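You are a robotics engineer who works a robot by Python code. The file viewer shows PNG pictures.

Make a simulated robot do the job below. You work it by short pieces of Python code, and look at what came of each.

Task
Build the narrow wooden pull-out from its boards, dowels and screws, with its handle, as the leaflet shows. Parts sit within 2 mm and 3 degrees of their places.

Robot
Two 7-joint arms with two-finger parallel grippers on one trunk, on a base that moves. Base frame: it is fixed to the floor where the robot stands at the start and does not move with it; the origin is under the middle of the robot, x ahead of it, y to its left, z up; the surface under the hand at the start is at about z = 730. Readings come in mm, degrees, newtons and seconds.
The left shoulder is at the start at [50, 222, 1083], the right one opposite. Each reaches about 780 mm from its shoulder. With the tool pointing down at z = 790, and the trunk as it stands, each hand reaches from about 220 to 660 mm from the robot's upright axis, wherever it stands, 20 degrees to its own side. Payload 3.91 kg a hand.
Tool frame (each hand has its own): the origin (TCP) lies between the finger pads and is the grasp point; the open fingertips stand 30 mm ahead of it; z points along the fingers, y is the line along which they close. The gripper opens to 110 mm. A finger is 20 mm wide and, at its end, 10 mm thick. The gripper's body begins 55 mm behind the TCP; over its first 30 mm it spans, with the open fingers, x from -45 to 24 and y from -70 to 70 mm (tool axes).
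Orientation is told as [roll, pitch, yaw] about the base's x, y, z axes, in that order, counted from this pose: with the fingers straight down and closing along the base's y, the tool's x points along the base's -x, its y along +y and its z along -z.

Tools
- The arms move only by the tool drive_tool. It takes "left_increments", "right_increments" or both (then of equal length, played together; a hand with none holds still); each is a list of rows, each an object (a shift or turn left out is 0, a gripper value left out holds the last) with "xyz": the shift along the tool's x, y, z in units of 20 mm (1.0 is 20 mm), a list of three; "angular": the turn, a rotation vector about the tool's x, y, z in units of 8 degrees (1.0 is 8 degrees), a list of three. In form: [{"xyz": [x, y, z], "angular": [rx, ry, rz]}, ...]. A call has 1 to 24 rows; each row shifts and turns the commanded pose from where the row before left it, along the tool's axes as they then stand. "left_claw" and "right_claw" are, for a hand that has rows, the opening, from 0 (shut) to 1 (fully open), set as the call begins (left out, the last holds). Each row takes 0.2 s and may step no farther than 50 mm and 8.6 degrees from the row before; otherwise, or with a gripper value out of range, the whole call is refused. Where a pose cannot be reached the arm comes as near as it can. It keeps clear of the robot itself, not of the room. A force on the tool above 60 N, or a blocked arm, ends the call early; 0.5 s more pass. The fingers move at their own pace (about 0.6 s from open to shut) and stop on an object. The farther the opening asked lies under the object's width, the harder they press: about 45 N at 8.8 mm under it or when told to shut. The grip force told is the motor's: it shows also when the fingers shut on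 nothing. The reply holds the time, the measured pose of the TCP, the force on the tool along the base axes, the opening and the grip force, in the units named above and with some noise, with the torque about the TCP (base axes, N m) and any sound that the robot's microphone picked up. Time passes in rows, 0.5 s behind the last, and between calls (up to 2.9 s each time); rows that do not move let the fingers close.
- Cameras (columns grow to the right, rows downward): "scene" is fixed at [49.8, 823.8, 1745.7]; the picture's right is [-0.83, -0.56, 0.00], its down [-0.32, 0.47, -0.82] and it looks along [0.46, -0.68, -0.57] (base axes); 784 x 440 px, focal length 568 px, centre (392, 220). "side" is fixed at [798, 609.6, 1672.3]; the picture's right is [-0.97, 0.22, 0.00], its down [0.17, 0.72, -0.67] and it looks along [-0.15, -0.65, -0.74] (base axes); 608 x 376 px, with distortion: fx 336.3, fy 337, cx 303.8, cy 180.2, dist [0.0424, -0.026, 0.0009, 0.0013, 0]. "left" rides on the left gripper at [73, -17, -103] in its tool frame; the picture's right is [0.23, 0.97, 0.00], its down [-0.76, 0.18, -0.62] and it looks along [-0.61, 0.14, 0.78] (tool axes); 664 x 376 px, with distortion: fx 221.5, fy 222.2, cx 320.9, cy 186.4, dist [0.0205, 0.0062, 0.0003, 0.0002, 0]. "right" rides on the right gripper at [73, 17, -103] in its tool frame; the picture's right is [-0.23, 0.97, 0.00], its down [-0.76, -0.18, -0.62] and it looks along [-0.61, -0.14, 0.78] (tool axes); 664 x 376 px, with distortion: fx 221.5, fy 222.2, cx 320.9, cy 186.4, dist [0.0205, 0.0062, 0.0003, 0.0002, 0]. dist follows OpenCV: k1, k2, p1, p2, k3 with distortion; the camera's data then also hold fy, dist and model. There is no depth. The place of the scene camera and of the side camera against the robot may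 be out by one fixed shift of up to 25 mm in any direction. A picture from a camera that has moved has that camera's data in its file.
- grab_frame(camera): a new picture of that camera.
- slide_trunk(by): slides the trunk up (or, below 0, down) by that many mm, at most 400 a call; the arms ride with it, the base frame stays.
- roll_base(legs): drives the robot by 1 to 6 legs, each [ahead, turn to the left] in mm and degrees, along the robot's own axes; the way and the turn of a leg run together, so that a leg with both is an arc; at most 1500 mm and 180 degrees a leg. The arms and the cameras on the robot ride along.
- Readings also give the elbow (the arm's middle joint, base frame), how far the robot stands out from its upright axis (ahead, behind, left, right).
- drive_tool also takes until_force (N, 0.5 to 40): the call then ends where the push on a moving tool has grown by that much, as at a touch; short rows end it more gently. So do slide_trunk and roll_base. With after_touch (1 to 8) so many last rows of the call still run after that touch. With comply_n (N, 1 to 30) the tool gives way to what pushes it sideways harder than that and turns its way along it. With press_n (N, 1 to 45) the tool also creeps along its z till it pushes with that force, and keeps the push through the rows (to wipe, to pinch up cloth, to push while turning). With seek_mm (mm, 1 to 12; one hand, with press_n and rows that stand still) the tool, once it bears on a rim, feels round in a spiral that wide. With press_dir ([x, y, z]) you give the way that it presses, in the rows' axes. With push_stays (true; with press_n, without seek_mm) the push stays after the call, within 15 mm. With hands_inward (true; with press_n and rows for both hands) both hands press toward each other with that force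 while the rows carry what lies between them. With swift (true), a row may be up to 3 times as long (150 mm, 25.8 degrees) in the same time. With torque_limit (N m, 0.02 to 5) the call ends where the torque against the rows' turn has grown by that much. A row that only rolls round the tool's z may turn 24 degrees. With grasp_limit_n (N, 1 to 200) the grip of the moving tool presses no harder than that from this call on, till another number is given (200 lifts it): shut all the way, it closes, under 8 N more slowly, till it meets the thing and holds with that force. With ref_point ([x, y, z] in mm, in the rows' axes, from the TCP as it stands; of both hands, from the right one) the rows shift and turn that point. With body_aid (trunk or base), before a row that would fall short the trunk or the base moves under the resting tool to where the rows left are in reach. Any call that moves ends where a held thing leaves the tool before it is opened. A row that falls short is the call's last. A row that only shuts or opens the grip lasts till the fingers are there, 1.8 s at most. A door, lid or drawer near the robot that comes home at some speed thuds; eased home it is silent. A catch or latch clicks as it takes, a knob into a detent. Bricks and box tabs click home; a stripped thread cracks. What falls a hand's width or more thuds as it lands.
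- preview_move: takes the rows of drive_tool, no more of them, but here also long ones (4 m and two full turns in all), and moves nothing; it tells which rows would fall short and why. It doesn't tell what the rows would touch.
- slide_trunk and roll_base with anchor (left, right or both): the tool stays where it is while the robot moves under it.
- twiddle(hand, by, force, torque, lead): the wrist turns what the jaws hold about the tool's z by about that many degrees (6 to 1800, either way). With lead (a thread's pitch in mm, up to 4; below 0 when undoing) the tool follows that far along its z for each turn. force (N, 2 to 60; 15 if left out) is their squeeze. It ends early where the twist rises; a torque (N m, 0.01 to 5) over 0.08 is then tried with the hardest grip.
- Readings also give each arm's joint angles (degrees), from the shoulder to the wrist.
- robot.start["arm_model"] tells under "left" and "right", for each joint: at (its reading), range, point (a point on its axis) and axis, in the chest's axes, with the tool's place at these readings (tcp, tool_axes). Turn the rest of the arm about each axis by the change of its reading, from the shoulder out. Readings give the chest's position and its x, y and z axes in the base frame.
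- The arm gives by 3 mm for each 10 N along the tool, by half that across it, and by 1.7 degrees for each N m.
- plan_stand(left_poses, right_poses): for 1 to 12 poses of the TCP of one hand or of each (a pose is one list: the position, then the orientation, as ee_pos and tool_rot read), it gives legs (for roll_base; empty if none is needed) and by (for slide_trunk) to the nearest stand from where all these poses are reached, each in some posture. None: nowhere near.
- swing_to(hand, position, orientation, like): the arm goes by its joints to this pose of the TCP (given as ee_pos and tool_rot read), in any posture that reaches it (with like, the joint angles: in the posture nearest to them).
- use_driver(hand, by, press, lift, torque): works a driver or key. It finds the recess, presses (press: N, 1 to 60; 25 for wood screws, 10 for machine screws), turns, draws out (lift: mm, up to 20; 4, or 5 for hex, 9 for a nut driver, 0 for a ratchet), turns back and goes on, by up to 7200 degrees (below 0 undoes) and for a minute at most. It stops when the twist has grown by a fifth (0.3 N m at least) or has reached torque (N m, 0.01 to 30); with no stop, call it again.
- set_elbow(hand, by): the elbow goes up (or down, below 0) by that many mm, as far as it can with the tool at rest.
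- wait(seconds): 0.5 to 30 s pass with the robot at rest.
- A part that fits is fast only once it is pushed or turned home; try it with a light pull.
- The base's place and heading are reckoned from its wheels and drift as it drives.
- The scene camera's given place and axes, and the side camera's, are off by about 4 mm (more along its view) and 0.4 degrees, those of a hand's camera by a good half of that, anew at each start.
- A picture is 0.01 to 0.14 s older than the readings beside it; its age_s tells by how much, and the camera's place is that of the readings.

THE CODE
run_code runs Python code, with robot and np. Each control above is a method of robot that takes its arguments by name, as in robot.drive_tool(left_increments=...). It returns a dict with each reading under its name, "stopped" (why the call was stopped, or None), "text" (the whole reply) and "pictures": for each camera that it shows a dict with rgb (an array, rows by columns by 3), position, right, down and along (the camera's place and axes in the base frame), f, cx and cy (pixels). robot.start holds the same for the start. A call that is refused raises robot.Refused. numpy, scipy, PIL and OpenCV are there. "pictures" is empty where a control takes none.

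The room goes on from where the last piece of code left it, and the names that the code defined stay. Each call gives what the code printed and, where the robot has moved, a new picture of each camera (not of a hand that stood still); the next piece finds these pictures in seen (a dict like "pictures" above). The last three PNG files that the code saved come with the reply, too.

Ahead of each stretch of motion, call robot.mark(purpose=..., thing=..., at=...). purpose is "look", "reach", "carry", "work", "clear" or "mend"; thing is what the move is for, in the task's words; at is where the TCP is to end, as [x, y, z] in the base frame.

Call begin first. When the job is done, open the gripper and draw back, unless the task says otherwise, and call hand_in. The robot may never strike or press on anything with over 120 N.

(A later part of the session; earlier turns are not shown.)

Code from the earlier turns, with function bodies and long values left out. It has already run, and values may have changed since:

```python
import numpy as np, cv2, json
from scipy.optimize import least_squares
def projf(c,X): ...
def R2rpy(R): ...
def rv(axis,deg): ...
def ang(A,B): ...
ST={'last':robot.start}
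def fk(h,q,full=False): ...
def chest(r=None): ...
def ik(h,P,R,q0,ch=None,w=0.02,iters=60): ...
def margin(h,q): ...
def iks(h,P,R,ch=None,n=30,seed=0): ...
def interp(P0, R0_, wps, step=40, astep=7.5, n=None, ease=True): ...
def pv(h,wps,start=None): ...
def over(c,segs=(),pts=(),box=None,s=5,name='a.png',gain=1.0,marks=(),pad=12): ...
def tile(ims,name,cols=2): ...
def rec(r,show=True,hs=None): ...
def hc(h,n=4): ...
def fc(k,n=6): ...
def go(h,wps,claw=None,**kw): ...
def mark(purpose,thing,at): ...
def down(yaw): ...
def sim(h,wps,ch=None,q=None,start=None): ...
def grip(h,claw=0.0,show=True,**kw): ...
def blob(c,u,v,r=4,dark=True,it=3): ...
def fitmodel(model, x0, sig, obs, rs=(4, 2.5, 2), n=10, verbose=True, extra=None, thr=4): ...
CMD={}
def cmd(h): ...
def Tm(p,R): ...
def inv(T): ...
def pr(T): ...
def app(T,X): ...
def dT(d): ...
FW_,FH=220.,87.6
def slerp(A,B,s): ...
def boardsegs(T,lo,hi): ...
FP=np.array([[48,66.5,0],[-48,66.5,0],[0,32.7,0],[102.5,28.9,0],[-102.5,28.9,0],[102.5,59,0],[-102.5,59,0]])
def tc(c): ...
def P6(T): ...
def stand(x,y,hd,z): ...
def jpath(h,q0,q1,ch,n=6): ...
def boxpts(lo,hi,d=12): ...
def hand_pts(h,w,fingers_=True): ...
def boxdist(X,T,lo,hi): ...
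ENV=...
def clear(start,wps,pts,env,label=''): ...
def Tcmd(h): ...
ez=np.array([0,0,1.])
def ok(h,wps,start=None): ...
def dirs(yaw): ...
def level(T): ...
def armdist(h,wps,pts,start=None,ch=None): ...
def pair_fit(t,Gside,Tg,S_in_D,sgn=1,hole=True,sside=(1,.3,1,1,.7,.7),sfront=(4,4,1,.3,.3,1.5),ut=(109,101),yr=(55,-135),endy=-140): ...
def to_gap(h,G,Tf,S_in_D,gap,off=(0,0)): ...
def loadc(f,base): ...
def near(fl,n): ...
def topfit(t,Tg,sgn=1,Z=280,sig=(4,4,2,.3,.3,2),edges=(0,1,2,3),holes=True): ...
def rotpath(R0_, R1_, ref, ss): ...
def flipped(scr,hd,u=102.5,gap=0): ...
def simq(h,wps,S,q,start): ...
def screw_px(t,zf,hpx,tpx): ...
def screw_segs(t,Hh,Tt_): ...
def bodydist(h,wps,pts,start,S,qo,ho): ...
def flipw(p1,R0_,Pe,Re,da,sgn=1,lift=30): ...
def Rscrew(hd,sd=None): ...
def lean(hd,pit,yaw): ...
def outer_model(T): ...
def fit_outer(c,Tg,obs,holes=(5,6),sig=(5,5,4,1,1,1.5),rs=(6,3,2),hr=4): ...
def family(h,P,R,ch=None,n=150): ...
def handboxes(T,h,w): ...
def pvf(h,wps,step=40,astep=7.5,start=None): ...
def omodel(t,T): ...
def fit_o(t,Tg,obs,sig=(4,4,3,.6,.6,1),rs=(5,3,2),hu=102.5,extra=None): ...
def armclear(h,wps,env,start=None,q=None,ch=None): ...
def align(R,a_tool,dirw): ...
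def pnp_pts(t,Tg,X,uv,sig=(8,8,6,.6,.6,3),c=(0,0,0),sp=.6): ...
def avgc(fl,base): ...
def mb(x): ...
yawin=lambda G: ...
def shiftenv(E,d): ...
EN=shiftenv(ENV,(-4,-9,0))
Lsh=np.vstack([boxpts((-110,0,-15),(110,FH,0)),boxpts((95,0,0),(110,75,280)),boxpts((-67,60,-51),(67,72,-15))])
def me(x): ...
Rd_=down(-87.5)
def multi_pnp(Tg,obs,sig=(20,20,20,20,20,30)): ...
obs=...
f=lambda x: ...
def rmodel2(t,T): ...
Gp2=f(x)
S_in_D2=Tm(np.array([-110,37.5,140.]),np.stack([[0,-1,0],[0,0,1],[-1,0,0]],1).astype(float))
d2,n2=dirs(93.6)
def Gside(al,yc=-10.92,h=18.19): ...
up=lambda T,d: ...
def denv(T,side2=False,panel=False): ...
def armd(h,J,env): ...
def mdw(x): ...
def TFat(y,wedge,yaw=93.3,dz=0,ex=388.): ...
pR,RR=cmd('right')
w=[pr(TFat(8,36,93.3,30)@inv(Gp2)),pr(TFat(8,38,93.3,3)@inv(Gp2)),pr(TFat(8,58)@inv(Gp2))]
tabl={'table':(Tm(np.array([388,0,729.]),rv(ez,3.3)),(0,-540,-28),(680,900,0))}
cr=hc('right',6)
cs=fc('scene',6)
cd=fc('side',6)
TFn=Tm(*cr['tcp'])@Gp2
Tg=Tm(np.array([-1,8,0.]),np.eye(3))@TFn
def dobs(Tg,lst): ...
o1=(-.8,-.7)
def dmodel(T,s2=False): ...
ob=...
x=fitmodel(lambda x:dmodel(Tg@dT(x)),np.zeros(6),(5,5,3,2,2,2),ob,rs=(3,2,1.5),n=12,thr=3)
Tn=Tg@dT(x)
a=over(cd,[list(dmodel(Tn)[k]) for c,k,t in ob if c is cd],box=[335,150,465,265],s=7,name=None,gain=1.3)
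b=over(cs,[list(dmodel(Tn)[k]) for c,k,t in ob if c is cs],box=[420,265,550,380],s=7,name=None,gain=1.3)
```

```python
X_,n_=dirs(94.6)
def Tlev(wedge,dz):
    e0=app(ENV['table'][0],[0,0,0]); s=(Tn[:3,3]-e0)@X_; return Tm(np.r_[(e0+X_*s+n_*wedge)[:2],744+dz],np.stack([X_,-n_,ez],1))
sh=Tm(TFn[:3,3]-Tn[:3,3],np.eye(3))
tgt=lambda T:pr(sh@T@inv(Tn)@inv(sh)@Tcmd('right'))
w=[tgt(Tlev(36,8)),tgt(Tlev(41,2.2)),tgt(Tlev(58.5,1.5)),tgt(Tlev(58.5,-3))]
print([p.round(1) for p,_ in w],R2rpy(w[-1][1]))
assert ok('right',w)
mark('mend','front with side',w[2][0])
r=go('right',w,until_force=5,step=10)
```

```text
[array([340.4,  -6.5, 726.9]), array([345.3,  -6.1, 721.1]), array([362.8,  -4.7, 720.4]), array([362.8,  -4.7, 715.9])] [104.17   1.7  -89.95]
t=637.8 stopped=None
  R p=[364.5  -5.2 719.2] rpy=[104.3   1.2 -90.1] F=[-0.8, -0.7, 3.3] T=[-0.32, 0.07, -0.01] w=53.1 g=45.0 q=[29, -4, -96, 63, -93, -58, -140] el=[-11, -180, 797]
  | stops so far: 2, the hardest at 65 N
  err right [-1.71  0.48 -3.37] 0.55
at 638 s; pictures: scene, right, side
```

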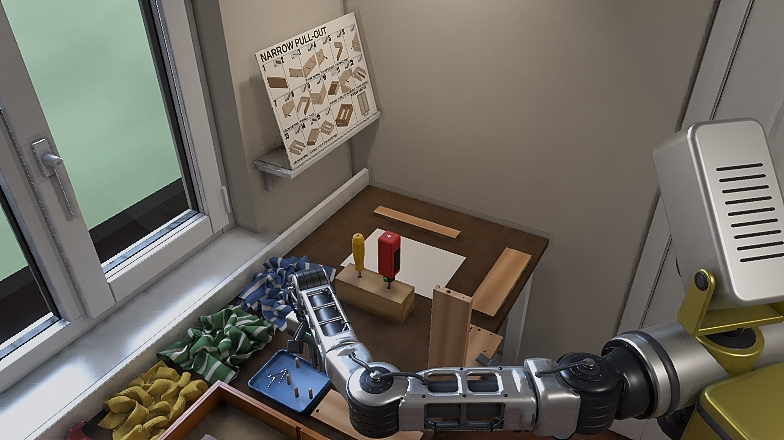

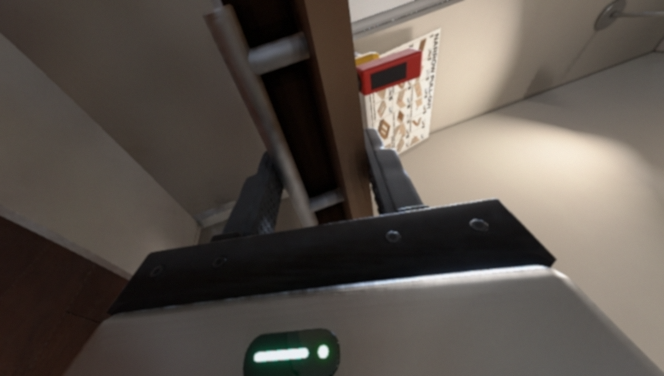

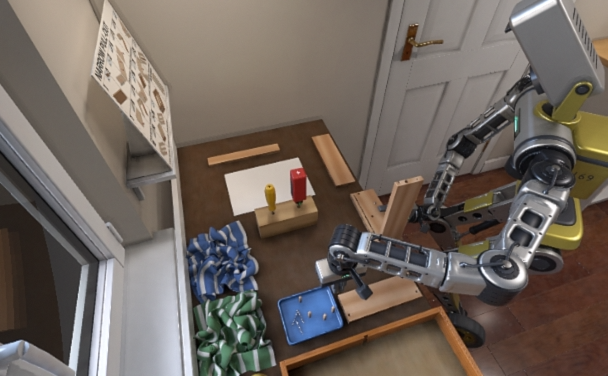

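```python
cs=fc('scene',6); cd=fc('side',6)
Tg=Tlev(59,0)
ob=[(cd,'fu00',(.05,.75)),(cd,'fw01',(.1,.9)),(cd,'fu11',(.03,.3)),(cd,'az11',(.55,.97)),(cd,'az00',(.3,.95)),(cd,'aw01',(.1,.9)),(cd,'aw11',(.1,.9)),
    (cs,'az10',(.6,.97)),(cs,'aw11',(.1,.9)),(cs,'aw01',(.1,.45)),(cs,'fw01',(.5,.95)),(cs,'fu11',(.03,.2))]
x=fitmodel(lambda x:dmodel(Tg@dT(x)),np.zeros(6),(5,5,3,2,2,2),ob,rs=(3,2,1.5),n=12,thr=3); TD=Tg@dT(x)
print(TD,R2rpy(TD[:3,:3]),'\nedge',app(inv(TD),app(ENV['table'][0],[[0,-200,0],[0,0,0]])))
CMD.pop('right',None); pR,RR=cmd('right'); TFn=Tm(pR,RR)@Gp2; print(TFn)
SE=stand(26,40,-15,1166); S0=chest()
B=Tm(*S0)@inv(Tm(*SE))     # pose at stand E -> the same arm pose at this stand
TS2=Tm(np.array([458.6,-291,744.]),np.stack([np.cross(-d2,ez),-d2,ez],1)); Tpick=TS2@Gside(28)
Thov=Tpick@Tm(np.array([0,0,-110.]),np.eye(3)); Thov=up(Thov,40)
Tpre=B@Thov; print(P6(Thov),P6(Tpre))
qR=np.array(ST['last']['right_joint angles'])
Ra=rv(ez,22)@rv([0,1,0],10)@RR
w0=[(pR+[-14,-25,0],rv(ez,6)@RR),(pR+[-34,-75,4],Ra)]
q1=sim('right',w0)
best=[x for x in iks('right',*pr(Tpre),None,40) if x[1][5]<0][:3]; print([(int(m),q.round().tolist(),e.round().tolist()) for m,q,e in best])
print(pv('right',w0))
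clear((pR,RR),w0,hand_pts('right',85),{**denv(TFn),**tabl},'out')
```

```text
fit [ 0.74  0.85  0.93 -0.32 -0.02  0.04] [('fu00', 10, -0.38, 0.49), ('fw01', 12, -0.18, 0.14), ('fu11', 12, 0.0, 0.06), ('az11', 10, -0.1, 0.2), ('az00', 12, 0.09, 0.25), ('aw01', 12, 0.01, 0.54), ('aw11', 12, -0.12, 0.11), ('az10', 12, -0.0, 0.42), ('aw11', 12, 0.13, 0.06), ('aw01', 10, 0.1, 0.33), ('fw01', 12, 0.13, 0.08), ('fu11', 12, 0.1, 0.07)]
[[ -0.08  -1.    -0.01 446.84]
 [  1.    -0.08  -0.    19.13]
 [  0.    -0.01   1.   744.93]
 [  0.     0.     0.     1.  ]] [-179.68    0.02  -85.36] 
edge [[-114.15   58.31  -15.57]
 [  85.84   58.18  -15.64]]
[[ -0.06  -1.    -0.01 448.73]
 [  1.    -0.06  -0.01  11.51]
 [  0.    -0.01   1.   747.37]
 [  0.     0.     0.     1.  ]]
[461.156947493212, -331.64151659426744, 899.314235214482, -6.3611093629270335e-15, -28.0, 93.60000000000001] [210.86885600262485, -428.57237706125113, 791.1929035384476, -0.013336811401943916, -28.002711935025147, 71.43383299885923]
  sim right q [  46.   19. -104.   84.  -96.  -39. -122.] err 0.0 minmargin 27 elbow [ -34. -314.  854.] y -314.0 -224.0 zmin 805.0
[(18, [58.0, 38.0, -49.0, 65.0, 87.0, -97.0, -90.0], [-79.0, -393.0, 939.0]), (16, [56.0, 37.0, -45.0, 65.0, 84.0, -98.0, -90.0], [-77.0, -389.0, 932.0]), (10, [102.0, -10.0, 136.0, 65.0, -109.0, -82.0, -153.0], [110.0, -273.0, 1103.0])]
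every row is in reach
  clear out {'front': (16, [365, -5, 719]), 'handle': (10, [351, -30, 719]), 'table': (15, [365, -5, 719])}
at 643 s; pictures: scene, side
```

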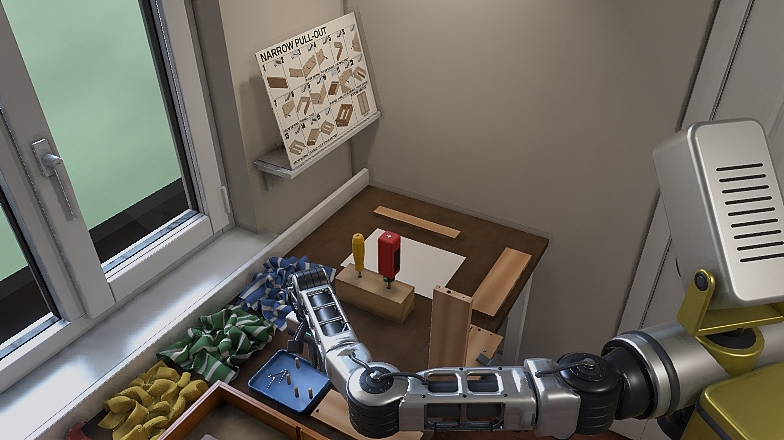

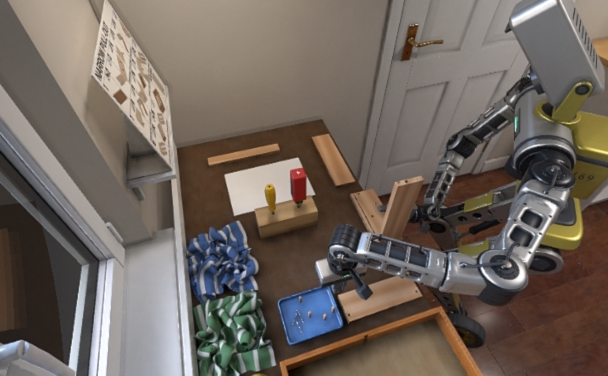

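```python
TDt=level(TFn); TDt[2,3]=744.3
Tplace=TDt@S_in_D2@Gside(28); Tph=up(Tplace,50)
def flipq(q): q=np.array(q,float); q[4]=q[4]-180 if q[4]>0 else q[4]+180; q[5]=-q[5]; q[6]=q[6]+180 if q[6]<0 else q[6]-180; return q
qA=best[0][1]; qB=flipq(qA)
envA={**denv(TDt),**tabl,**{k:EN[k] for k in('wall','block','red','yellow','sides')}}
def totrot(st,w): 
    Rs=[st[1]]+[x[1] for x in w]; Ps=[st[0]]+[x[0] for x in w]; return round(sum(ang(a,b) for a,b in zip(Rs,Rs[1:]))),round(sum(np.linalg.norm(a-b) for a,b in zip(Ps,Ps[1:])))
S2pts=boxpts((-37.5,-140,-15),(37.5,140,0))
for nm,q in(('A',qA),('B',qB)):
    w=jpath(h:='right',q1,q,S0,8); print(nm,q.round(),totrot(w0[-1],w),[p.round().astype(int).tolist() for p,_ in w]); clear(w0[-1],w,hand_pts('right',100),envA,nm)
    qp=ik('right',*pr(up(Tpick,60)),q,SE)[0]
    c=[x[1] if (x[1][5]<0)==(nm=='A') else flipq(x[1]) for x in iks('right',*pr(Tph),SE,40) if x[1][0]<90]; qq=min(c,key=lambda z:np.abs(z-qp)[:4].sum())
    w=jpath('right',qp,qq,SE,8); st=pr(up(Tpick,60)); print('  turn',qp.round(),qq.round(),totrot(st,w),[p.round().astype(int).tolist() for p,_ in w])
    clear(st,w,np.vstack([app(inv(Gside(28)),S2pts),hand_pts('right',75)]),{k:v for k,v in envA.items() if k!='sides'},nm)
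    print('   front end',[app(Tm(*x)@inv(Gside(28)),[0,-140,0]).round().astype(int).tolist() for x in w])
```

```text
A [ 58.  38. -49.  65.  87. -97. -90.] (231, 627) [[371, -201, 741], [375, -321, 746], [346, -420, 738], [300, -483, 721], [254, -505, 706], [224, -492, 706], [212, -461, 732], [211, -429, 791]]
  clear A {'front': (32, [331, -80, 723]), 'handle': (25, [334, -91, 725]), 'table': (-12, [375, -321, 746]), 'wall': (-10, [211, -429, 791]), 'sides': (17, [375, -321, 746])}
  turn [ 50.  33. -52.  66.  83. -87. -88.] [ 44.  34. -50.  88. 112. -76. 105.] (184, 197) [[458, -257, 831], [456, -235, 841], [453, -213, 853], [448, -192, 865], [443, -172, 879], [436, -153, 893], [428, -135, 908], [419, -119, 924]]
  clear A {'front': (31, [428, -135, 908]), 'table': (34, [437, -155, 891]), 'block': (58, [443, -172, 879])}
   front end [[491, -132, 819], [525, -125, 826], [547, -128, 824], [553, -133, 815], [541, -136, 801], [513, -132, 789], [470, -120, 785], [418, -100, 794]]
B [ 58.  38. -49.  65. -93.  97.  90.] (242, 451) [[356, -121, 707], [370, -169, 695], [371, -221, 691], [359, -274, 694], [336, -323, 705], [302, -365, 726], [260, -401, 755], [211, -429, 791]]
  clear B {'front': (15, [350, -112, 711]), 'handle': (26, [331, -80, 723]), 'table': (-14, [370, -174, 695]), 'wall': (-10, [211, -429, 791]), 'sides': (-5, [367, -159, 698])}
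  turn [ 50.  33. -52.  66. -97.  87.  92.] [ 44.  34. -50.  88. -68.  76. -75.] (182, 197) [[458, -257, 831], [456, -235, 841], [453, -213, 853], [448, -192, 865], [443, -172, 878], [436, -153, 893], [428, -135, 908], [419, -119, 923]]
  clear B {'front': (31, [428, -135, 908]), 'table': (32, [437, -156, 891])}
   front end [[410, -137, 817], [376, -134, 822], [353, -138, 817], [343, -143, 807], [347, -145, 794], [364, -140, 785], [389, -125, 784], [418, -101, 794]]
at 643 s; pictures: none, as the robot has not moved
```

```python
Ph=app(TDt,FP[4])+[0,0,80]
for S in [(67,-11,-37,1056),(67,-11,-37,1146),(48,18,-25,1056),(48,18,-25,1146),(70,15,-20,1146)]:
    ch=stand(*S); print(S); seen_=set(); out=[]
    for m,q,e in iks('left',Ph-[0,0,50],Rd_,ch,70):
        if q[5]>0 or q[0]<0 or q[2]>-85: continue
        k=int(e[2]//30)
        if k in seen_: continue
        seen_.add(k); J=ik('left',Ph-[0,0,50],Rd_,q,ch)[3]
        out.append((int(e[2]),q.round().astype(int).tolist(),e.round().astype(int).tolist(),int(m),armd('left',J,denv(TDt))['side1']))
    for o in sorted(out): print('   ',o)
    for nm,T in(('pick',Tpick),('place',Tplace),('hover',Tph)):
        q,e,a,J=ik('right',*pr(T),[50,30,-60,70,-90,87,92 if nm=='pick' else -70],ch); print('    R',nm,q.round(),round(e,1),round(margin('right',q).min()),J[3].round())
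```

```text
(67, -11, -37, 1056)
    (1134, [111, 35, -135, 124, 87, -54, 33], [528, 117, 1134], 12, 65)
    (1167, [118, 28, -143, 124, 91, -45, 34], [514, 93, 1167], 4, 77)
    R pick [ 63.   7. -65.  60. -96.  90.  96.] 0.0 25 [ 176. -396.  928.]
    R place [ 53.   4. -55.  81. -76.  85. -65.] 0.0 27 [ 164. -370.  884.]
    R hover [ 57.   4. -53.  84. -74.  86. -59.] 0.0 27 [ 177. -375.  904.]
(67, -11, -37, 1146)
    (1037, [62, 44, -95, 116, 60, -77, 25], [516, 172, 1037], 28, 47)
    (1158, [96, 31, -137, 116, 73, -49, 38], [535, 91, 1159], 10, 115)
    R pick [ 57.   2. -68.  45. -99.  82.  84.] 0.0 25 [ 181. -365.  991.]
    R place [ 46.   4. -59.  73. -80.  82. -78.] 0.0 27 [ 149. -353.  946.]
    R hover [ 49.   4. -57.  78. -78.  83. -71.] 0.0 27 [ 156. -364.  960.]
(48, 18, -25, 1056)
    (1049, [90, 25, -107, 105, 85, -73, 19], [485, 177, 1049], 38, 26)
    (1126, [106, 16, -127, 105, 99, -55, 18], [472, 142, 1127], 19, 65)
    R pick [ 60.  24. -60.  68. -93.  90.  98.] 0.0 25 [ 177. -405.  924.]
    R place [ 50.  20. -49.  89. -73.  83. -64.] 0.0 32 [ 168. -380.  883.]
    R hover [ 55.  20. -47.  91. -71.  84. -58.] 0.0 31 [ 181. -384.  902.]
(48, 18, -25, 1146)
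    (1023, [64, 25, -93, 97, 65, -80, 13], [459, 188, 1024], 35, 7)
    (1143, [92, 14, -129, 97, 87, -52, 21], [477, 128, 1144], 18, 81)
    (1192, [102, 4, -144, 97, 101, -37, 19], [458, 82, 1192], 3, 121)
    R pick [ 54.  19. -63.  55. -97.  81.  87.] 0.0 34 [ 180. -379.  985.]
    R place [ 43.  19. -52.  80. -76.  80. -77.] 0.0 35 [ 152. -365.  945.]
    R hover [ 47.  20. -51.  86. -75.  81. -70.] 0.0 34 [ 159. -374.  959.]
(70, 15, -20, 1146)
    (996, [59, 19, -88, 96, 60, -86, 11], [451, 193, 997], 29, 1)
    (1140, [91, 8, -128, 96, 87, -53, 21], [481, 130, 1140], 19, 79)
    (1195, [103, -4, -144, 96, 103, -36, 19], [457, 77, 1196], 3, 125)
    R pick [ 48.  32. -61.  71. -96.  79.  94.] 0.0 36 [ 182. -413.  978.]
    R place [ 38.  28. -50.  92. -76.  75. -73.] 0.0 40 [ 161. -391.  941.]
    R hover [ 41.  30. -48.  97. -74.  77. -66.] 0.0 38 [ 170. -400.  955.]
at 643 s; pictures: none, as the robot has not moved
```

```python
print(chest()[0],ST['last']['robot x, y, heading'])
S0=chest(); hd=S0[1][:,0].copy(); hd[2]=0; mv=hd*150+[0,0,80]
SE=(S0[0]+mv,S0[1])
Thov=up(Tpick@Tm(np.array([0,0,-75.]),np.eye(3)),55); Tpre=Tm(-mv,np.eye(3))@Thov; print(P6(Thov),P6(Tpre))
qB2=ik('right',*pr(Tpre),[57,10,-68,60,-99,82,84],S0)[0]; print(qB2)
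wj=jpath('right',q1,qB2,S0,6)
pos=[(325,-115,740),(320,-150,770),(320,-180,795),(325,-203,810),(332,-218,810)]
w=w0+[(np.array(p,float),R_) for p,(_,R_) in zip(pos,wj[:-1])]+[pr(Tpre)]
print([R2rpy(R_).round().tolist() for _,R_ in w],totrot((pR,RR),w))
clear((pR,RR),w,hand_pts('right',90),envA,'R'); q=sim('right',w); armclear('right',w,envA)
print(pv('right',w)); print(len(interp(pR,RR,w,40,7.5)))
```

```text
[ -51.9   79.8 1057.8] [-54.9, 81.5, -37.2]
[460.12520477660723, -315.24243571786155, 883.4110694644196, -6.3611093629270335e-15, -28.0, 93.60000000000001] [340.60520477660725, -224.61243571786156, 803.4110694644196, -6.3611093629270335e-15, -28.0, 93.60000000000001]
[ 67.61   8.84 -63.45  57.06 -92.86  94.69  93.22]
[[104.0, 1.0, -84.0], [94.0, 1.0, -68.0], [79.0, 33.0, -69.0], [40.0, 59.0, -105.0], [-22.0, 49.0, -172.0], [-37.0, 18.0, 157.0], [-28.0, -13.0, 131.0], [-0.0, -28.0, 94.0]] (258, 264)
  clear R {'front': (20, [365, -5, 719]), 'handle': (10, [351, -30, 719]), 'table': (18, [351, -30, 719]), 'sides': (36, [341, -225, 803])}
  sim right q [ 104.   -1. -145.   57.  -10.   64.   69.] err 0.0 minmargin 2 elbow [  96. -292. 1113.] y -395.0 -224.0 zmin 805.0
  arm axis {} [ 104.   -1. -145.   57.  -10.   64.   69.] [  96. -292. 1113.]
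every row is in reach
38
at 645 s; pictures: scene, side
```

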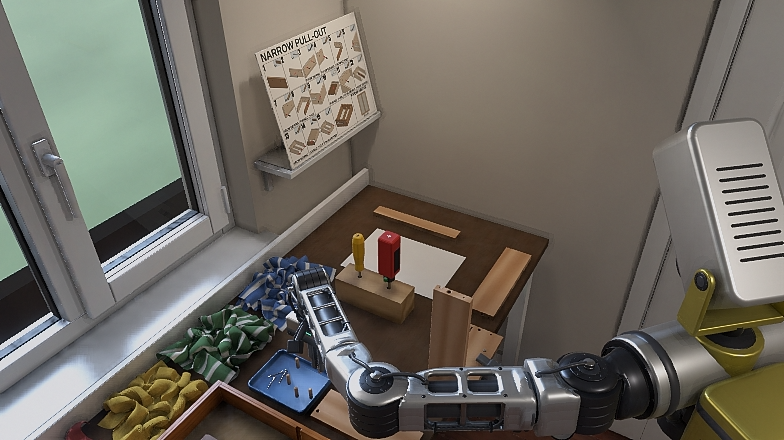

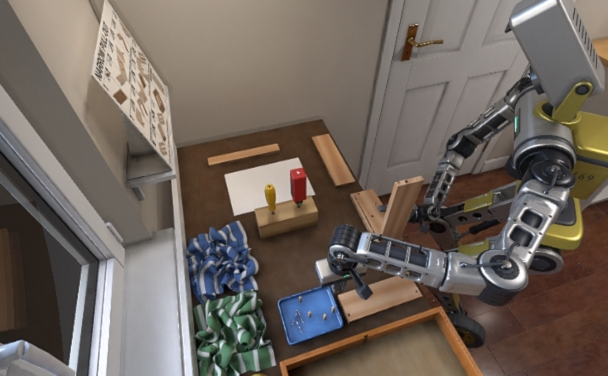

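```python
def jopt(h,q0,q1,ch,via,n=10,free=(0,1,2,3),wb=.3):
    # joint-space path with a bump so that the TCP runs near the quadratic curve through via (at half way)
    ss=np.linspace(0,1,n+1)[1:]; P0=ch[1]@fk(h,q0)[0]+ch[0]; P1=ch[1]@fk(h,q1)[0]+ch[0]
    want=np.array([P0+(P1-P0)*s+(np.array(via)-(P0+P1)/2)*4*s*(1-s) for s in ss]); k=len(free)
    def qs(b):
        B1=np.zeros(7);B2=np.zeros(7);B1[list(free)]=b[:k];B2[list(free)]=b[k:]
        return [q0+(q1-q0)*s+B1*4*s*(1-s)+B2*10*s*(1-s)*(s-.5) for s in ss]
    f=lambda b:np.r_[(np.array([ch[1]@fk(h,q)[0]+ch[0] for q in qs(b)])-want).ravel(),b*wb*3]
    b=least_squares(f,np.zeros(2*k)).x; Q=qs(b)
    return [(ch[1]@fk(h,q)[0]+ch[0],ch[1]@fk(h,q)[1]) for q in Q],Q
w0=[(pR+[-14,-25,0],rv(ez,6)@RR),(pR+[-36,-70,6],Ra)]
q1=sim('right',w0)
for via in ([310,-160,785],[320,-160,800]):
    wj,Q=jopt('right',q1,qB2,S0,via,n=12); w=w0+wj[:-1]+[pr(Tpre)]
    print([p.round().astype(int).tolist() for p,_ in w],totrot((pR,RR),w),[q.round().astype(int).tolist() for q in Q[2::3]])
    clear((pR,RR),w,hand_pts('right',90),envA,'R'); q=sim('right',w); print(pv('right',w))
```

```text
sim right q [  45.   19. -103.   85.  -95.  -38. -124.] err 0.0 minmargin 27 elbow [ -36. -313.  852.] y -313.0 -224.0 zmin 805.0
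[[351, -30, 719], [329, -75, 725], [325, -96, 733], [320, -112, 745], [315, -123, 758], [311, -132, 770], [309, -142, 780], [309, -154, 787], [311, -168, 792], [317, -183, 795], [324, -199, 796], [332, -213, 798], [338, -222, 799], [341, -225, 803]] (263, 265) [[50, 33, -91, 99, -95, -5, -70], [54, 36, -79, 102, -94, 28, -15], [59, 28, -68, 90, -93, 61, 39], [68, 9, -63, 57, -93, 95, 93]]
  clear R {'front': (20, [365, -5, 719]), 'handle': (10, [351, -30, 719]), 'table': (18, [351, -30, 719]), 'sides': (36, [341, -225, 803])}
  sim right q [ 104.   -1. -145.   57.  -10.   64.   69.] err 0.0 minmargin 2 elbow [  96. -292. 1113.] y -400.0 -224.0 zmin 805.0
right hand would fall short: row 12, 13, 14 (row 12: joint 3, 5 at its end (1 is at the shoulder); short by 16.0 mm and 21.0 degrees; another posture of the arm reaches the last pose; with body_aid the robot looks for a place from which the rows are in reach)
[[351, -30, 719], [329, -75, 725], [328, -96, 738], [325, -111, 754], [323, -123, 770], [320, -133, 784], [318, -142, 795], [319, -154, 802], [321, -168, 806], [326, -183, 808], [332, -199, 808], [337, -212, 806], [341, -221, 804], [341, -225, 803]] (264, 267) [[50, 33, -90, 99, -95, -5, -70], [54, 35, -77, 102, -94, 28, -15], [59, 27, -67, 90, -93, 61, 39], [68, 9, -63, 57, -93, 95, 93]]
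  clear R {'front': (20, [365, -5, 719]), 'handle': (10, [351, -30, 719]), 'table': (18, [351, -30, 719]), 'sides': (36, [341, -225, 803])}
  sim right q [ 104.   -1. -145.   57.  -10.   64.   69.] err 0.0 minmargin 2 elbow [  96. -292. 1113.] y -400.0 -224.0 zmin 805.0
every row is in reach
at 649 s; pictures: scene, side
```

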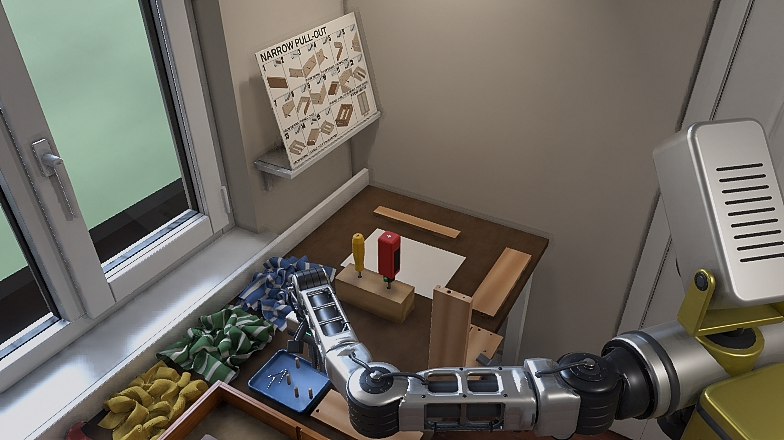

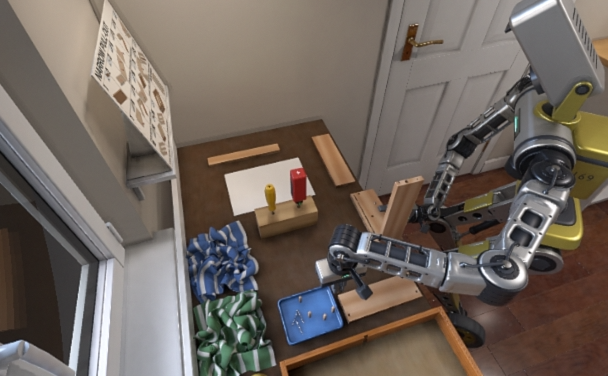

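```python
Rdn=down(-80)
for via,Pm in (([315,-130,775],[305,-190,830]),):
    Pm=np.array(Pm,float)
    w=w0+[(np.array(via,float),slerp(Ra,Rdn,.5)),(Pm,Rdn)]
    clear((pR,RR),w,hand_pts('right',90),envA,'R'); qm=sim('right',w); print(pv('right',w),pvf('right',w),totrot((pR,RR),w))
    st=(Pm+mv,Rdn)
    for ref in ([0,0,1],[0,0,-1]):
        Rs=rotpath(Rdn,Thov[:3,:3],ref,[.25,.5,.75,1]); w2_=[(st[0]+(Thov[:3,3]-st[0])*s,R_) for s,R_ in zip((.25,.5,.75,1),Rs)]
        q=sim('right',w2_,SE,qm,st); clear(st,w2_,hand_pts('right',100),envA,'R2')
```

```text
clear R {'front': (20, [365, -5, 719]), 'handle': (10, [351, -30, 719]), 'table': (18, [351, -30, 719])}
  sim right q [ 130.   -7. -145.  116.   60.  -22. -170.] err 46.2 minmargin 2 elbow [  70. -232. 1234.] y -371.0 -224.0 zmin 805.0
right hand would fall short: row 4 (row 4: joint 3, 7 at its end (1 is at the shoulder); short by 54.0 mm and 31.0 degrees; another posture of the arm reaches the last pose; with body_aid the robot looks for a place from which the rows are in reach) right hand would fall short: row 14, 15, 16, 17, 18 (row 14: joint 3, 7 at its end (1 is at the shoulder); short by 7.0 mm and 4.0 degrees; another posture of the arm reaches the last pose; with body_aid the robot looks for a place from which the rows are in reach) (120, 236)
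  sim right q [ 104.    9. -145.   73. -162.  -44. -136.] err 225.6 minmargin 2 elbow [ 183. -423. 1193.] y -512.0 -324.0 zmin 1053.0
  clear R2 {}
  sim right q [ 66.   8. -60.  57.  84. -97. -87.] err 243.4 minmargin 2 elbow [ 178. -404. 1026.] y -507.0 -325.0 zmin 1026.0
  clear R2 {}
at 651 s; pictures: scene, side
```

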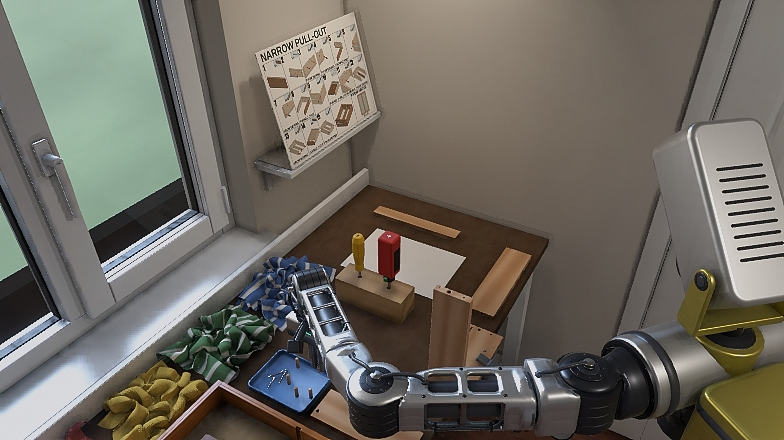

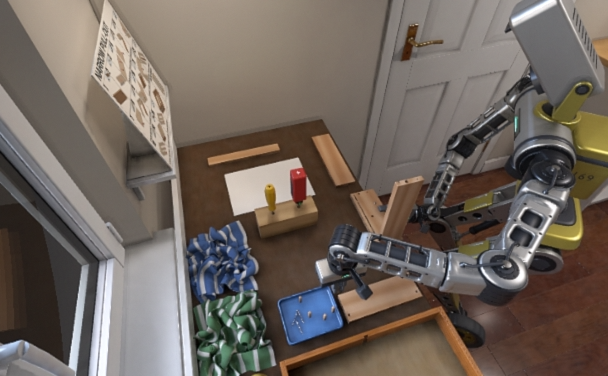

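```python
def simm(h,wps,ch,q,start,step=35,astep=7):
    q=np.array(q,float); worst=0;mm=999;els=[]
    for P_,R_ in interp(*start,wps,step,astep):
        q,e,a,pts=ik(h,P_,R_,q,ch,iters=12); worst=max(worst,e+a*3); els.append(pts[3]); mm=min(mm,margin(h,q).min())
    return q,worst,mm,np.array(els)
import time
rng=np.random.default_rng(1); t0=time.time(); res=[]
qA2=flipq(qB2); st=w0[-1]; HP=hand_pts('right',95)[::3]
def mind(st,w,pts,env):
    b=999
    for P_,R_ in interp(*st,w,30,10):
        X=pts@R_.T+P_
        for n,(T,lo,hi) in env.items(): b=min(b,boxdist(X,T,lo,hi).min())
    return b
envS={k:envA[k] for k in('front','table','wall','sides')}
while time.time()-t0<45:
    qe=(qA2,qB2)[rng.integers(2)]; b=np.r_[0,0,0,0,rng.normal(0,35),rng.normal(0,20),rng.normal(0,35)]; b2=np.r_[0,0,0,0,rng.normal(0,25),rng.normal(0,15),rng.normal(0,25)]
    via=np.array([315,-160,805])+rng.normal(0,10,3); w=[]
    for s in (.2,.4,.6,.8):
        q=q1+(qe-q1)*s+b*4*s*(1-s)+b2*10*s*(1-s)*(s-.5)
        w.append((st[0]+(Tpre[:3,3]-st[0])*s+(via-(st[0]+Tpre[:3,3])/2)*4*s*(1-s),S0[1]@fk('right',q)[1]))
    w.append(pr(Tpre)); tr_=totrot(st,w)[0]
    if tr_>235: continue
    q,e,mm,els=simm('right',w,S0,q1,st)
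    if e<2 and mm>12: res.append((tr_,mm,q,els[:,2].max(),w))
res.sort(key=lambda x:x[0]-x[1])
for r_ in res[:10]: print(r_[0],round(r_[1]),r_[2].round(),round(r_[3]),round(mind(st,r_[4],HP,envS)))
print(len(res))
```

```text
222 31 [ 80.  12. -89.  57. 111. -82. -89.] 1031 18
234 32 [ 81.  12. -92.  57. 113. -81. -89.] 1034 32
233 28 [  88.   11. -107.   57.  127.  -74.  -93.] 1079 28
234 29 [ 80.  12. -90.  57. 111. -82. -89.] 1044 33
233 27 [ 79.  12. -87.  57. 109. -83. -88.] 1004 27
226 17 [  93.    9. -117.   57.  137.  -71.  -97.] 1146 24
235 26 [ 79.  12. -87.  57. 108. -83. -88.] 1056 21
232 22 [  90.   10. -110.   57.  130.  -73.  -94.] 1128 32
233 22 [  90.   10. -110.   57.  131.  -73.  -94.] 1111 38
235 23 [ 70.  10. -69.  57.  92. -92. -87.] 964 33
12
at 651 s; pictures: none, as the robot has not moved
```

```python
def turn_w(Tp,Tph,lift=60,sg=1):
    a=up(Tp,lift); Rs=rotpath(a[:3,:3],Tph[:3,:3],sg*(a[:3,2]+Tph[:3,2]),[.25,.5,.75,1])
    return [pr(a)]+[(a[:3,3]+(Tph[:3,3]-a[:3,3])*s+np.array([0,-15,25])*4*s*(1-s),R_) for s,R_ in zip((.25,.5,.75,1),Rs)]
for i in (1,3,4,9):
    q=res[i][2]; q,e,mm,els=simm('right',[pr(Tpick)],SE,q,pr(Thov)); wt=turn_w(Tpick,Tph)+[pr(Tplace)]
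    q2_,e2,mm2,els2=simm('right',wt,SE,q,pr(Tpick)); print(i,q.round(),round(mm),'->',q2_.round(),round(e2,1),round(mm2),els2[:,1].min().round(),els2[:,2].max().round(),pv('right',w0+res[i][4]))
```

```text
1 [ 69.   4. -96.  47. 109. -71. -95.] 27 -> [  77.    8. -107.   74.  152.  -56.   83.] 0.0 10 -421.0 1098.0 every row is in reach
3 [ 68.   4. -94.  47. 107. -72. -95.] 27 -> [  76.    8. -104.   74.  149.  -57.   85.] 0.0 14 -422.0 1089.0 every row is in reach
4 [ 67.   4. -91.  47. 104. -73. -95.] 27 -> [  73.    9. -100.   74.  144.  -58.   87.] 0.0 19 -422.0 1076.0 every row is in reach
9 [ 60.   3. -74.  47.  87. -80. -94.] 26 -> [ 54.   7. -71.  74. 112. -74. 100.] 0.0 11 -397.0 1038.0 every row is in reach
at 654 s; pictures: scene, side
```

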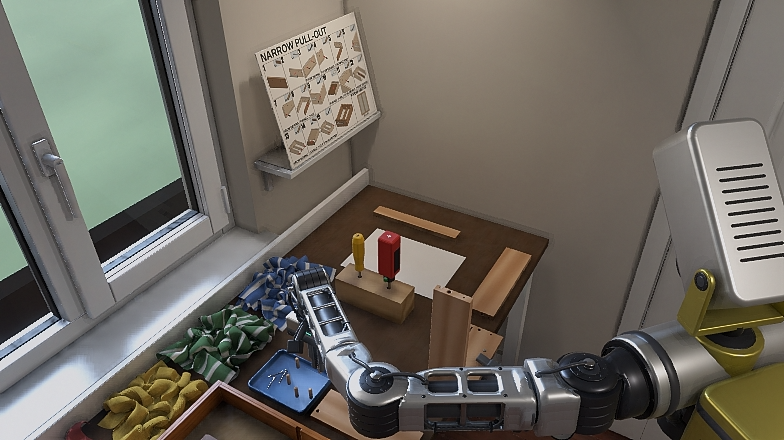

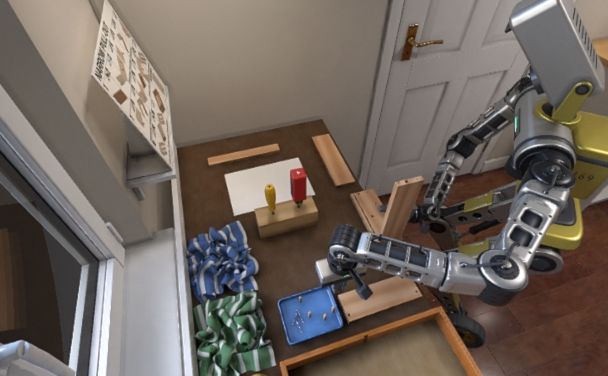

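```python
wout=w0+res[4][4]
mark('clear','front with side',w0[-1][0])
grip('right',0.82)
cr=hc('right',3); over(cr,[list(v) for v in rmodel2(cr,TFn).values()],box=[150,0,450,240],s=3.4,name='a.png',gain=2.2)
```

```text
t=655.1 stopped=None
  R p=[363.6  -5.1 715.1] rpy=[104.2   1.5 -90.2] F=[0.0, -0.2, -0.8] T=[0.0, 0.01, 0.01] w=90.3 g=0.1 q=[29, -4, -96, 63, -93, -59, -140] el=[-11, -179, 796]
  | stops so far: 2, the hardest at 65 N
at 655 s; pictures: scene, right, side, a.png
```

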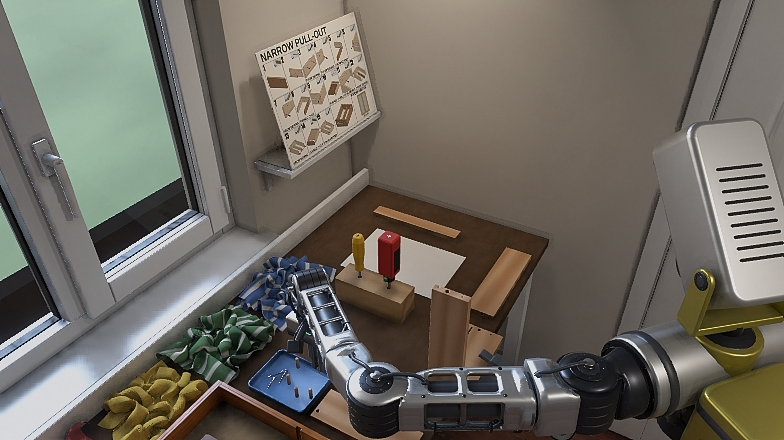

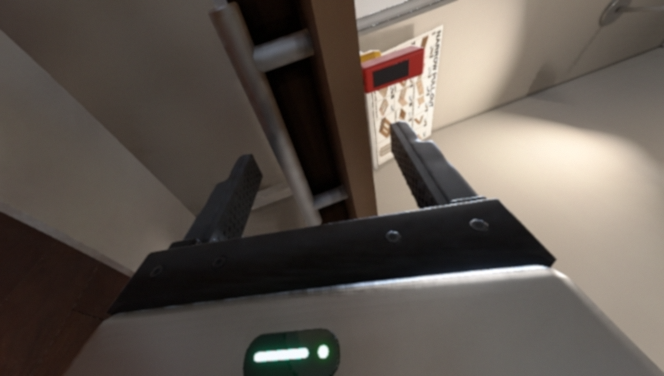

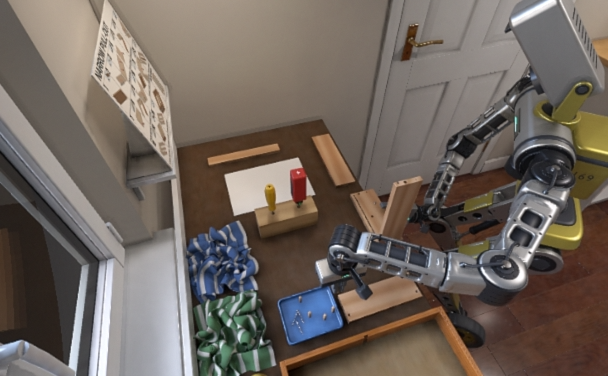

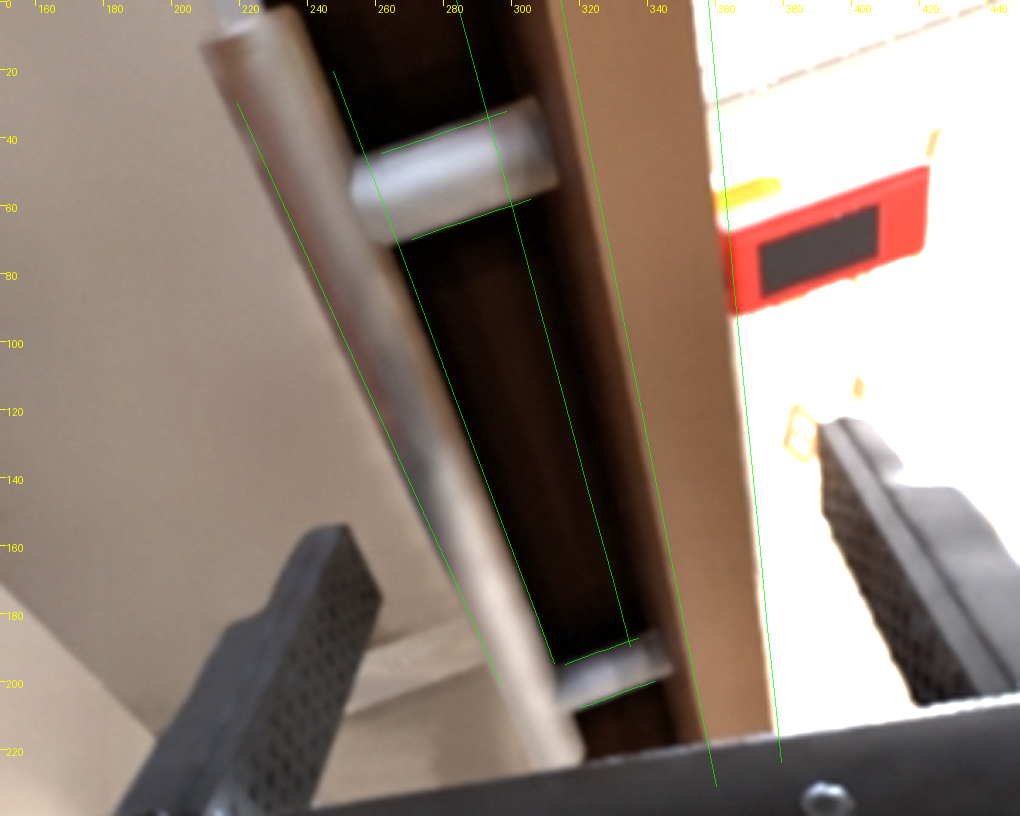

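```python
CMD.pop('right',None); pR2,RR2=cmd('right')
wout=[(w0[0][0]+[0,0,-2],w0[0][1])]+wout[1:]
assert ok('right',wout)
mark('clear','front with side',wout[1][0])
r=go('right',wout[:2],ease=False,step=25)
assert not r['stopped'] and 'short' not in r['text']
assert ok('right',wout[2:])
mark('reach','side 2',wout[-1][0])
r=go('right',wout[2:],claw=0.945)
```

```text
t=656.6 stopped=None
  R p=[329.1 -74.1 724.1] rpy=[ 94.5   1.5 -68. ] F=[0.6, 0.6, 0.0] T=[-0.01, -0.01, 0.01] w=90.3 g=0.0 q=[45, 20, -103, 85, -96, -38, -123] el=[-37, -315, 848]
  | stops so far: 2, the hardest at 65 N
  err right [-0.61 -1.11  1.11] 0.46
t=664.4 stopped=None
  R p=[ 339.3 -225.5  802.1] rpy=[ -0.3 -28.4  93.9] F=[0.3, 0.1, -0.3] T=[0.01, -0.06, -0.02] w=104.1 g=0.2 q=[80, 12, -89, 57, 111, -82, -89] el=[61, -334, 1005]
  | stops so far: 2, the hardest at 65 N
  err right [1.33 0.88 1.29] 0.51
at 664 s; pictures: scene, right, side
```

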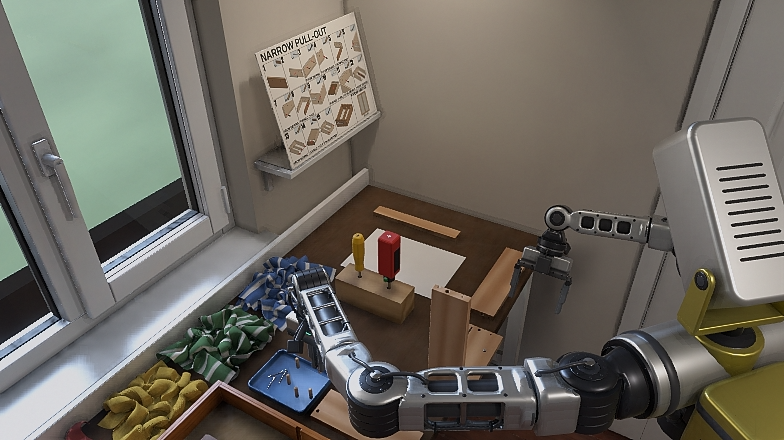

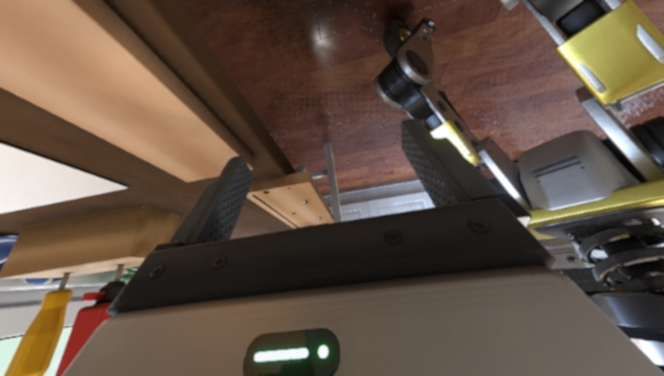

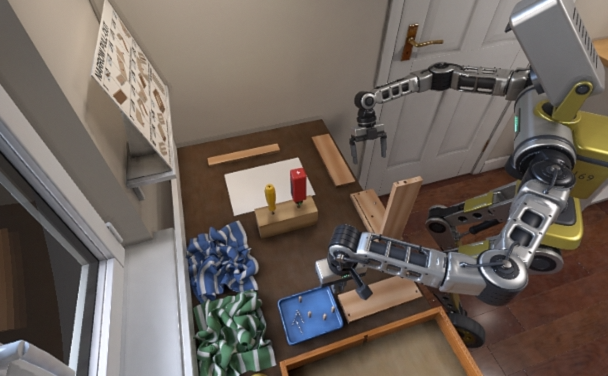

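```python
mark('reach','side 2',Thov[:3,3])
r=rec(robot.slide_trunk(by=80),False); assert not r['stopped']
r=rec(robot.roll_base(legs=[[150,0]])); CMD.clear()
print(r['robot x, y, heading'],chest()[0])
```

```text
t=667.5 stopped=None
  L p=[737.5 160.8 930.4] rpy=[  0.2   0.2 -87.6] F=[-0.3, -0.8, -0.5] T=[-0.01, -0.02, -0.01] w=6.4 g=44.4 q=[83, 76, -84, 73, 88, -88, -53] el=[490, 306, 1131]
  R p=[ 461.3 -316.4  883.2] rpy=[ -0.3 -28.3  94. ] F=[-0.1, -0.2, 0.1] T=[-0.01, 0.01, 0.0] w=104.1 g=0.1 q=[80, 12, -90, 58, 111, -81, -90] el=[178, -428, 1086]
  | stops so far: 2, the hardest at 65 N
[71.3, -8.3, -37.5] [  69.9  -10.9 1138.6]
at 667 s; pictures: scene, right, left, side
```

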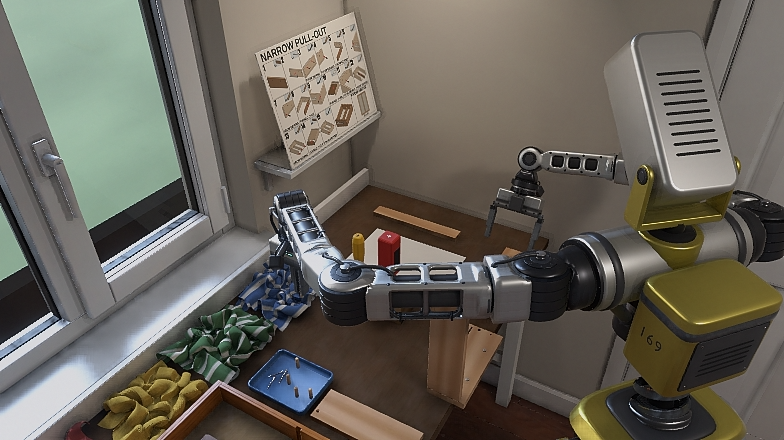

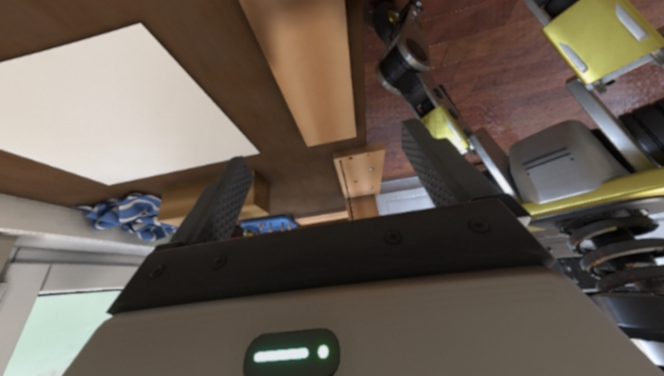

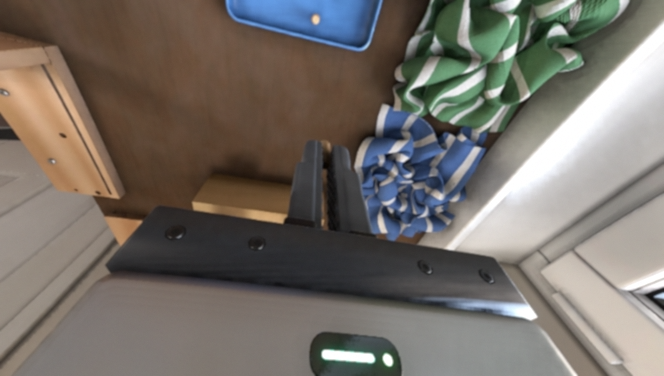

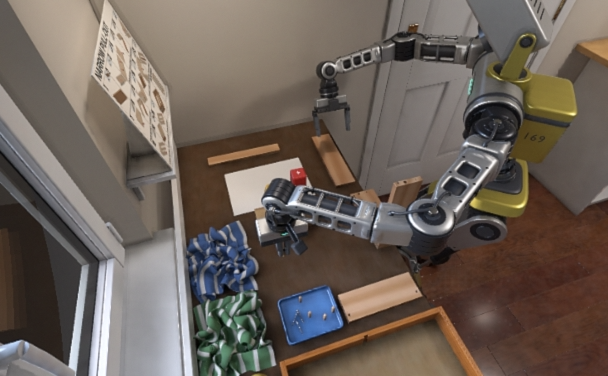

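```python
cl=hc('left',6); cr=hc('right',6); tl=tc(cl); tr=tc(cr)
Tg=TDt
ob=[(cl,'fu00',(.03,.9)),(cl,'fw01',(.1,.9)),(cl,'fu11',(.03,.5)),(cl,'az00',(.05,.3)),(cl,'az10',(.05,.3))]
a=over(cl,[list(dmodel(Tg)[k]) for c,k,t in ob],pts=app(Tg,FP),box=[0,20,150,220],s=4,name=None)
b=over(cr,boardsegs(TS2,(-37.5,-140,-15),(37.5,140,0))+boardsegs(Tg,(-110,0,-15),(110,FH,0)),pts=app(Tg,FP),box=[230,0,400,220],s=3.6,name=None)
tile([a,b],'a.png')
pL,RL=cl['tcp']; qL=np.array(ST['last']['left_joint angles'])
Ph=app(TDt,FP[4])+[0,0,80]
wL=[(np.array([600,70,940.]),Rd_),(np.array([520,-40,915.]),Rd_),(Ph+[25,5,35],Rd_),(Ph,Rd_)]
envL={**denv(TDt),**{k:EN[k] for k in('red','yellow','block')},**handboxes(Tm(*cr['tcp']),'right',104)}
clear((pL,RL),wL,hand_pts('left',8),envL,'L')
def swivel(h,q,dz,ch=None):
    ch=ch or chest(); P,R_=fk(h,q); P=ch[1]@P+ch[0]; R_=ch[1]@R_; z0=ik(h,P,R_,q,ch)[3][3][2]; q=np.array(q,float)
    for i in range(200):
        p,T,pts,axs=fk(h,q,True); J=np.vstack([np.cross(axs,p-pts).T/200,axs.T]); n=np.linalg.svd(J)[2][-1]
        if (fk(h,q+n*.5,True)[2][3][2]-pts[3][2])*dz<0: n=-n
        q,e,a,J_=ik(h,P,R_,q+n*1.5,ch)
        if abs(J_[3][2]-z0)>=abs(dz): break
    return q
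for dz in (0.1,60,90,110):
    q0=swivel('left',qL,dz); print(dz,q0.round()); armclear('left',wL+[(Ph-[0,0,50],Rd_)],envL,(pL,RL),q0)
```

```text
clear L {'front': (50, [426, -93, 824]), 'side1': (55, [533, -22, 919]), 'red': (22, [547, -3, 923])}
0.1 [ 84.  76. -86.  73.  89. -88. -53.]
  arm axis {'side1': 55} [ 66.  45. -99. 117.  62. -76.  27.] [ 526.  167. 1044.]
60 [ 125.   70. -143.   73.  107.  -75.  -55.]
  arm axis {'side1': 123} [  99.   29. -140.  117.   74.  -46.   40.] [ 536.   81. 1167.]
90 [ 126.   70. -145.   73.  108.  -74.  -55.]
  arm axis {'side1': 123} [  99.   29. -140.  117.   74.  -46.   40.] [ 536.   81. 1167.]
110 [ 126.   70. -145.   73.  108.  -74.  -55.]
  arm axis {'side1': 123} [  99.   29. -140.  117.   74.  -46.   40.] [ 536.   81. 1167.]
at 667 s; pictures: a.png
```

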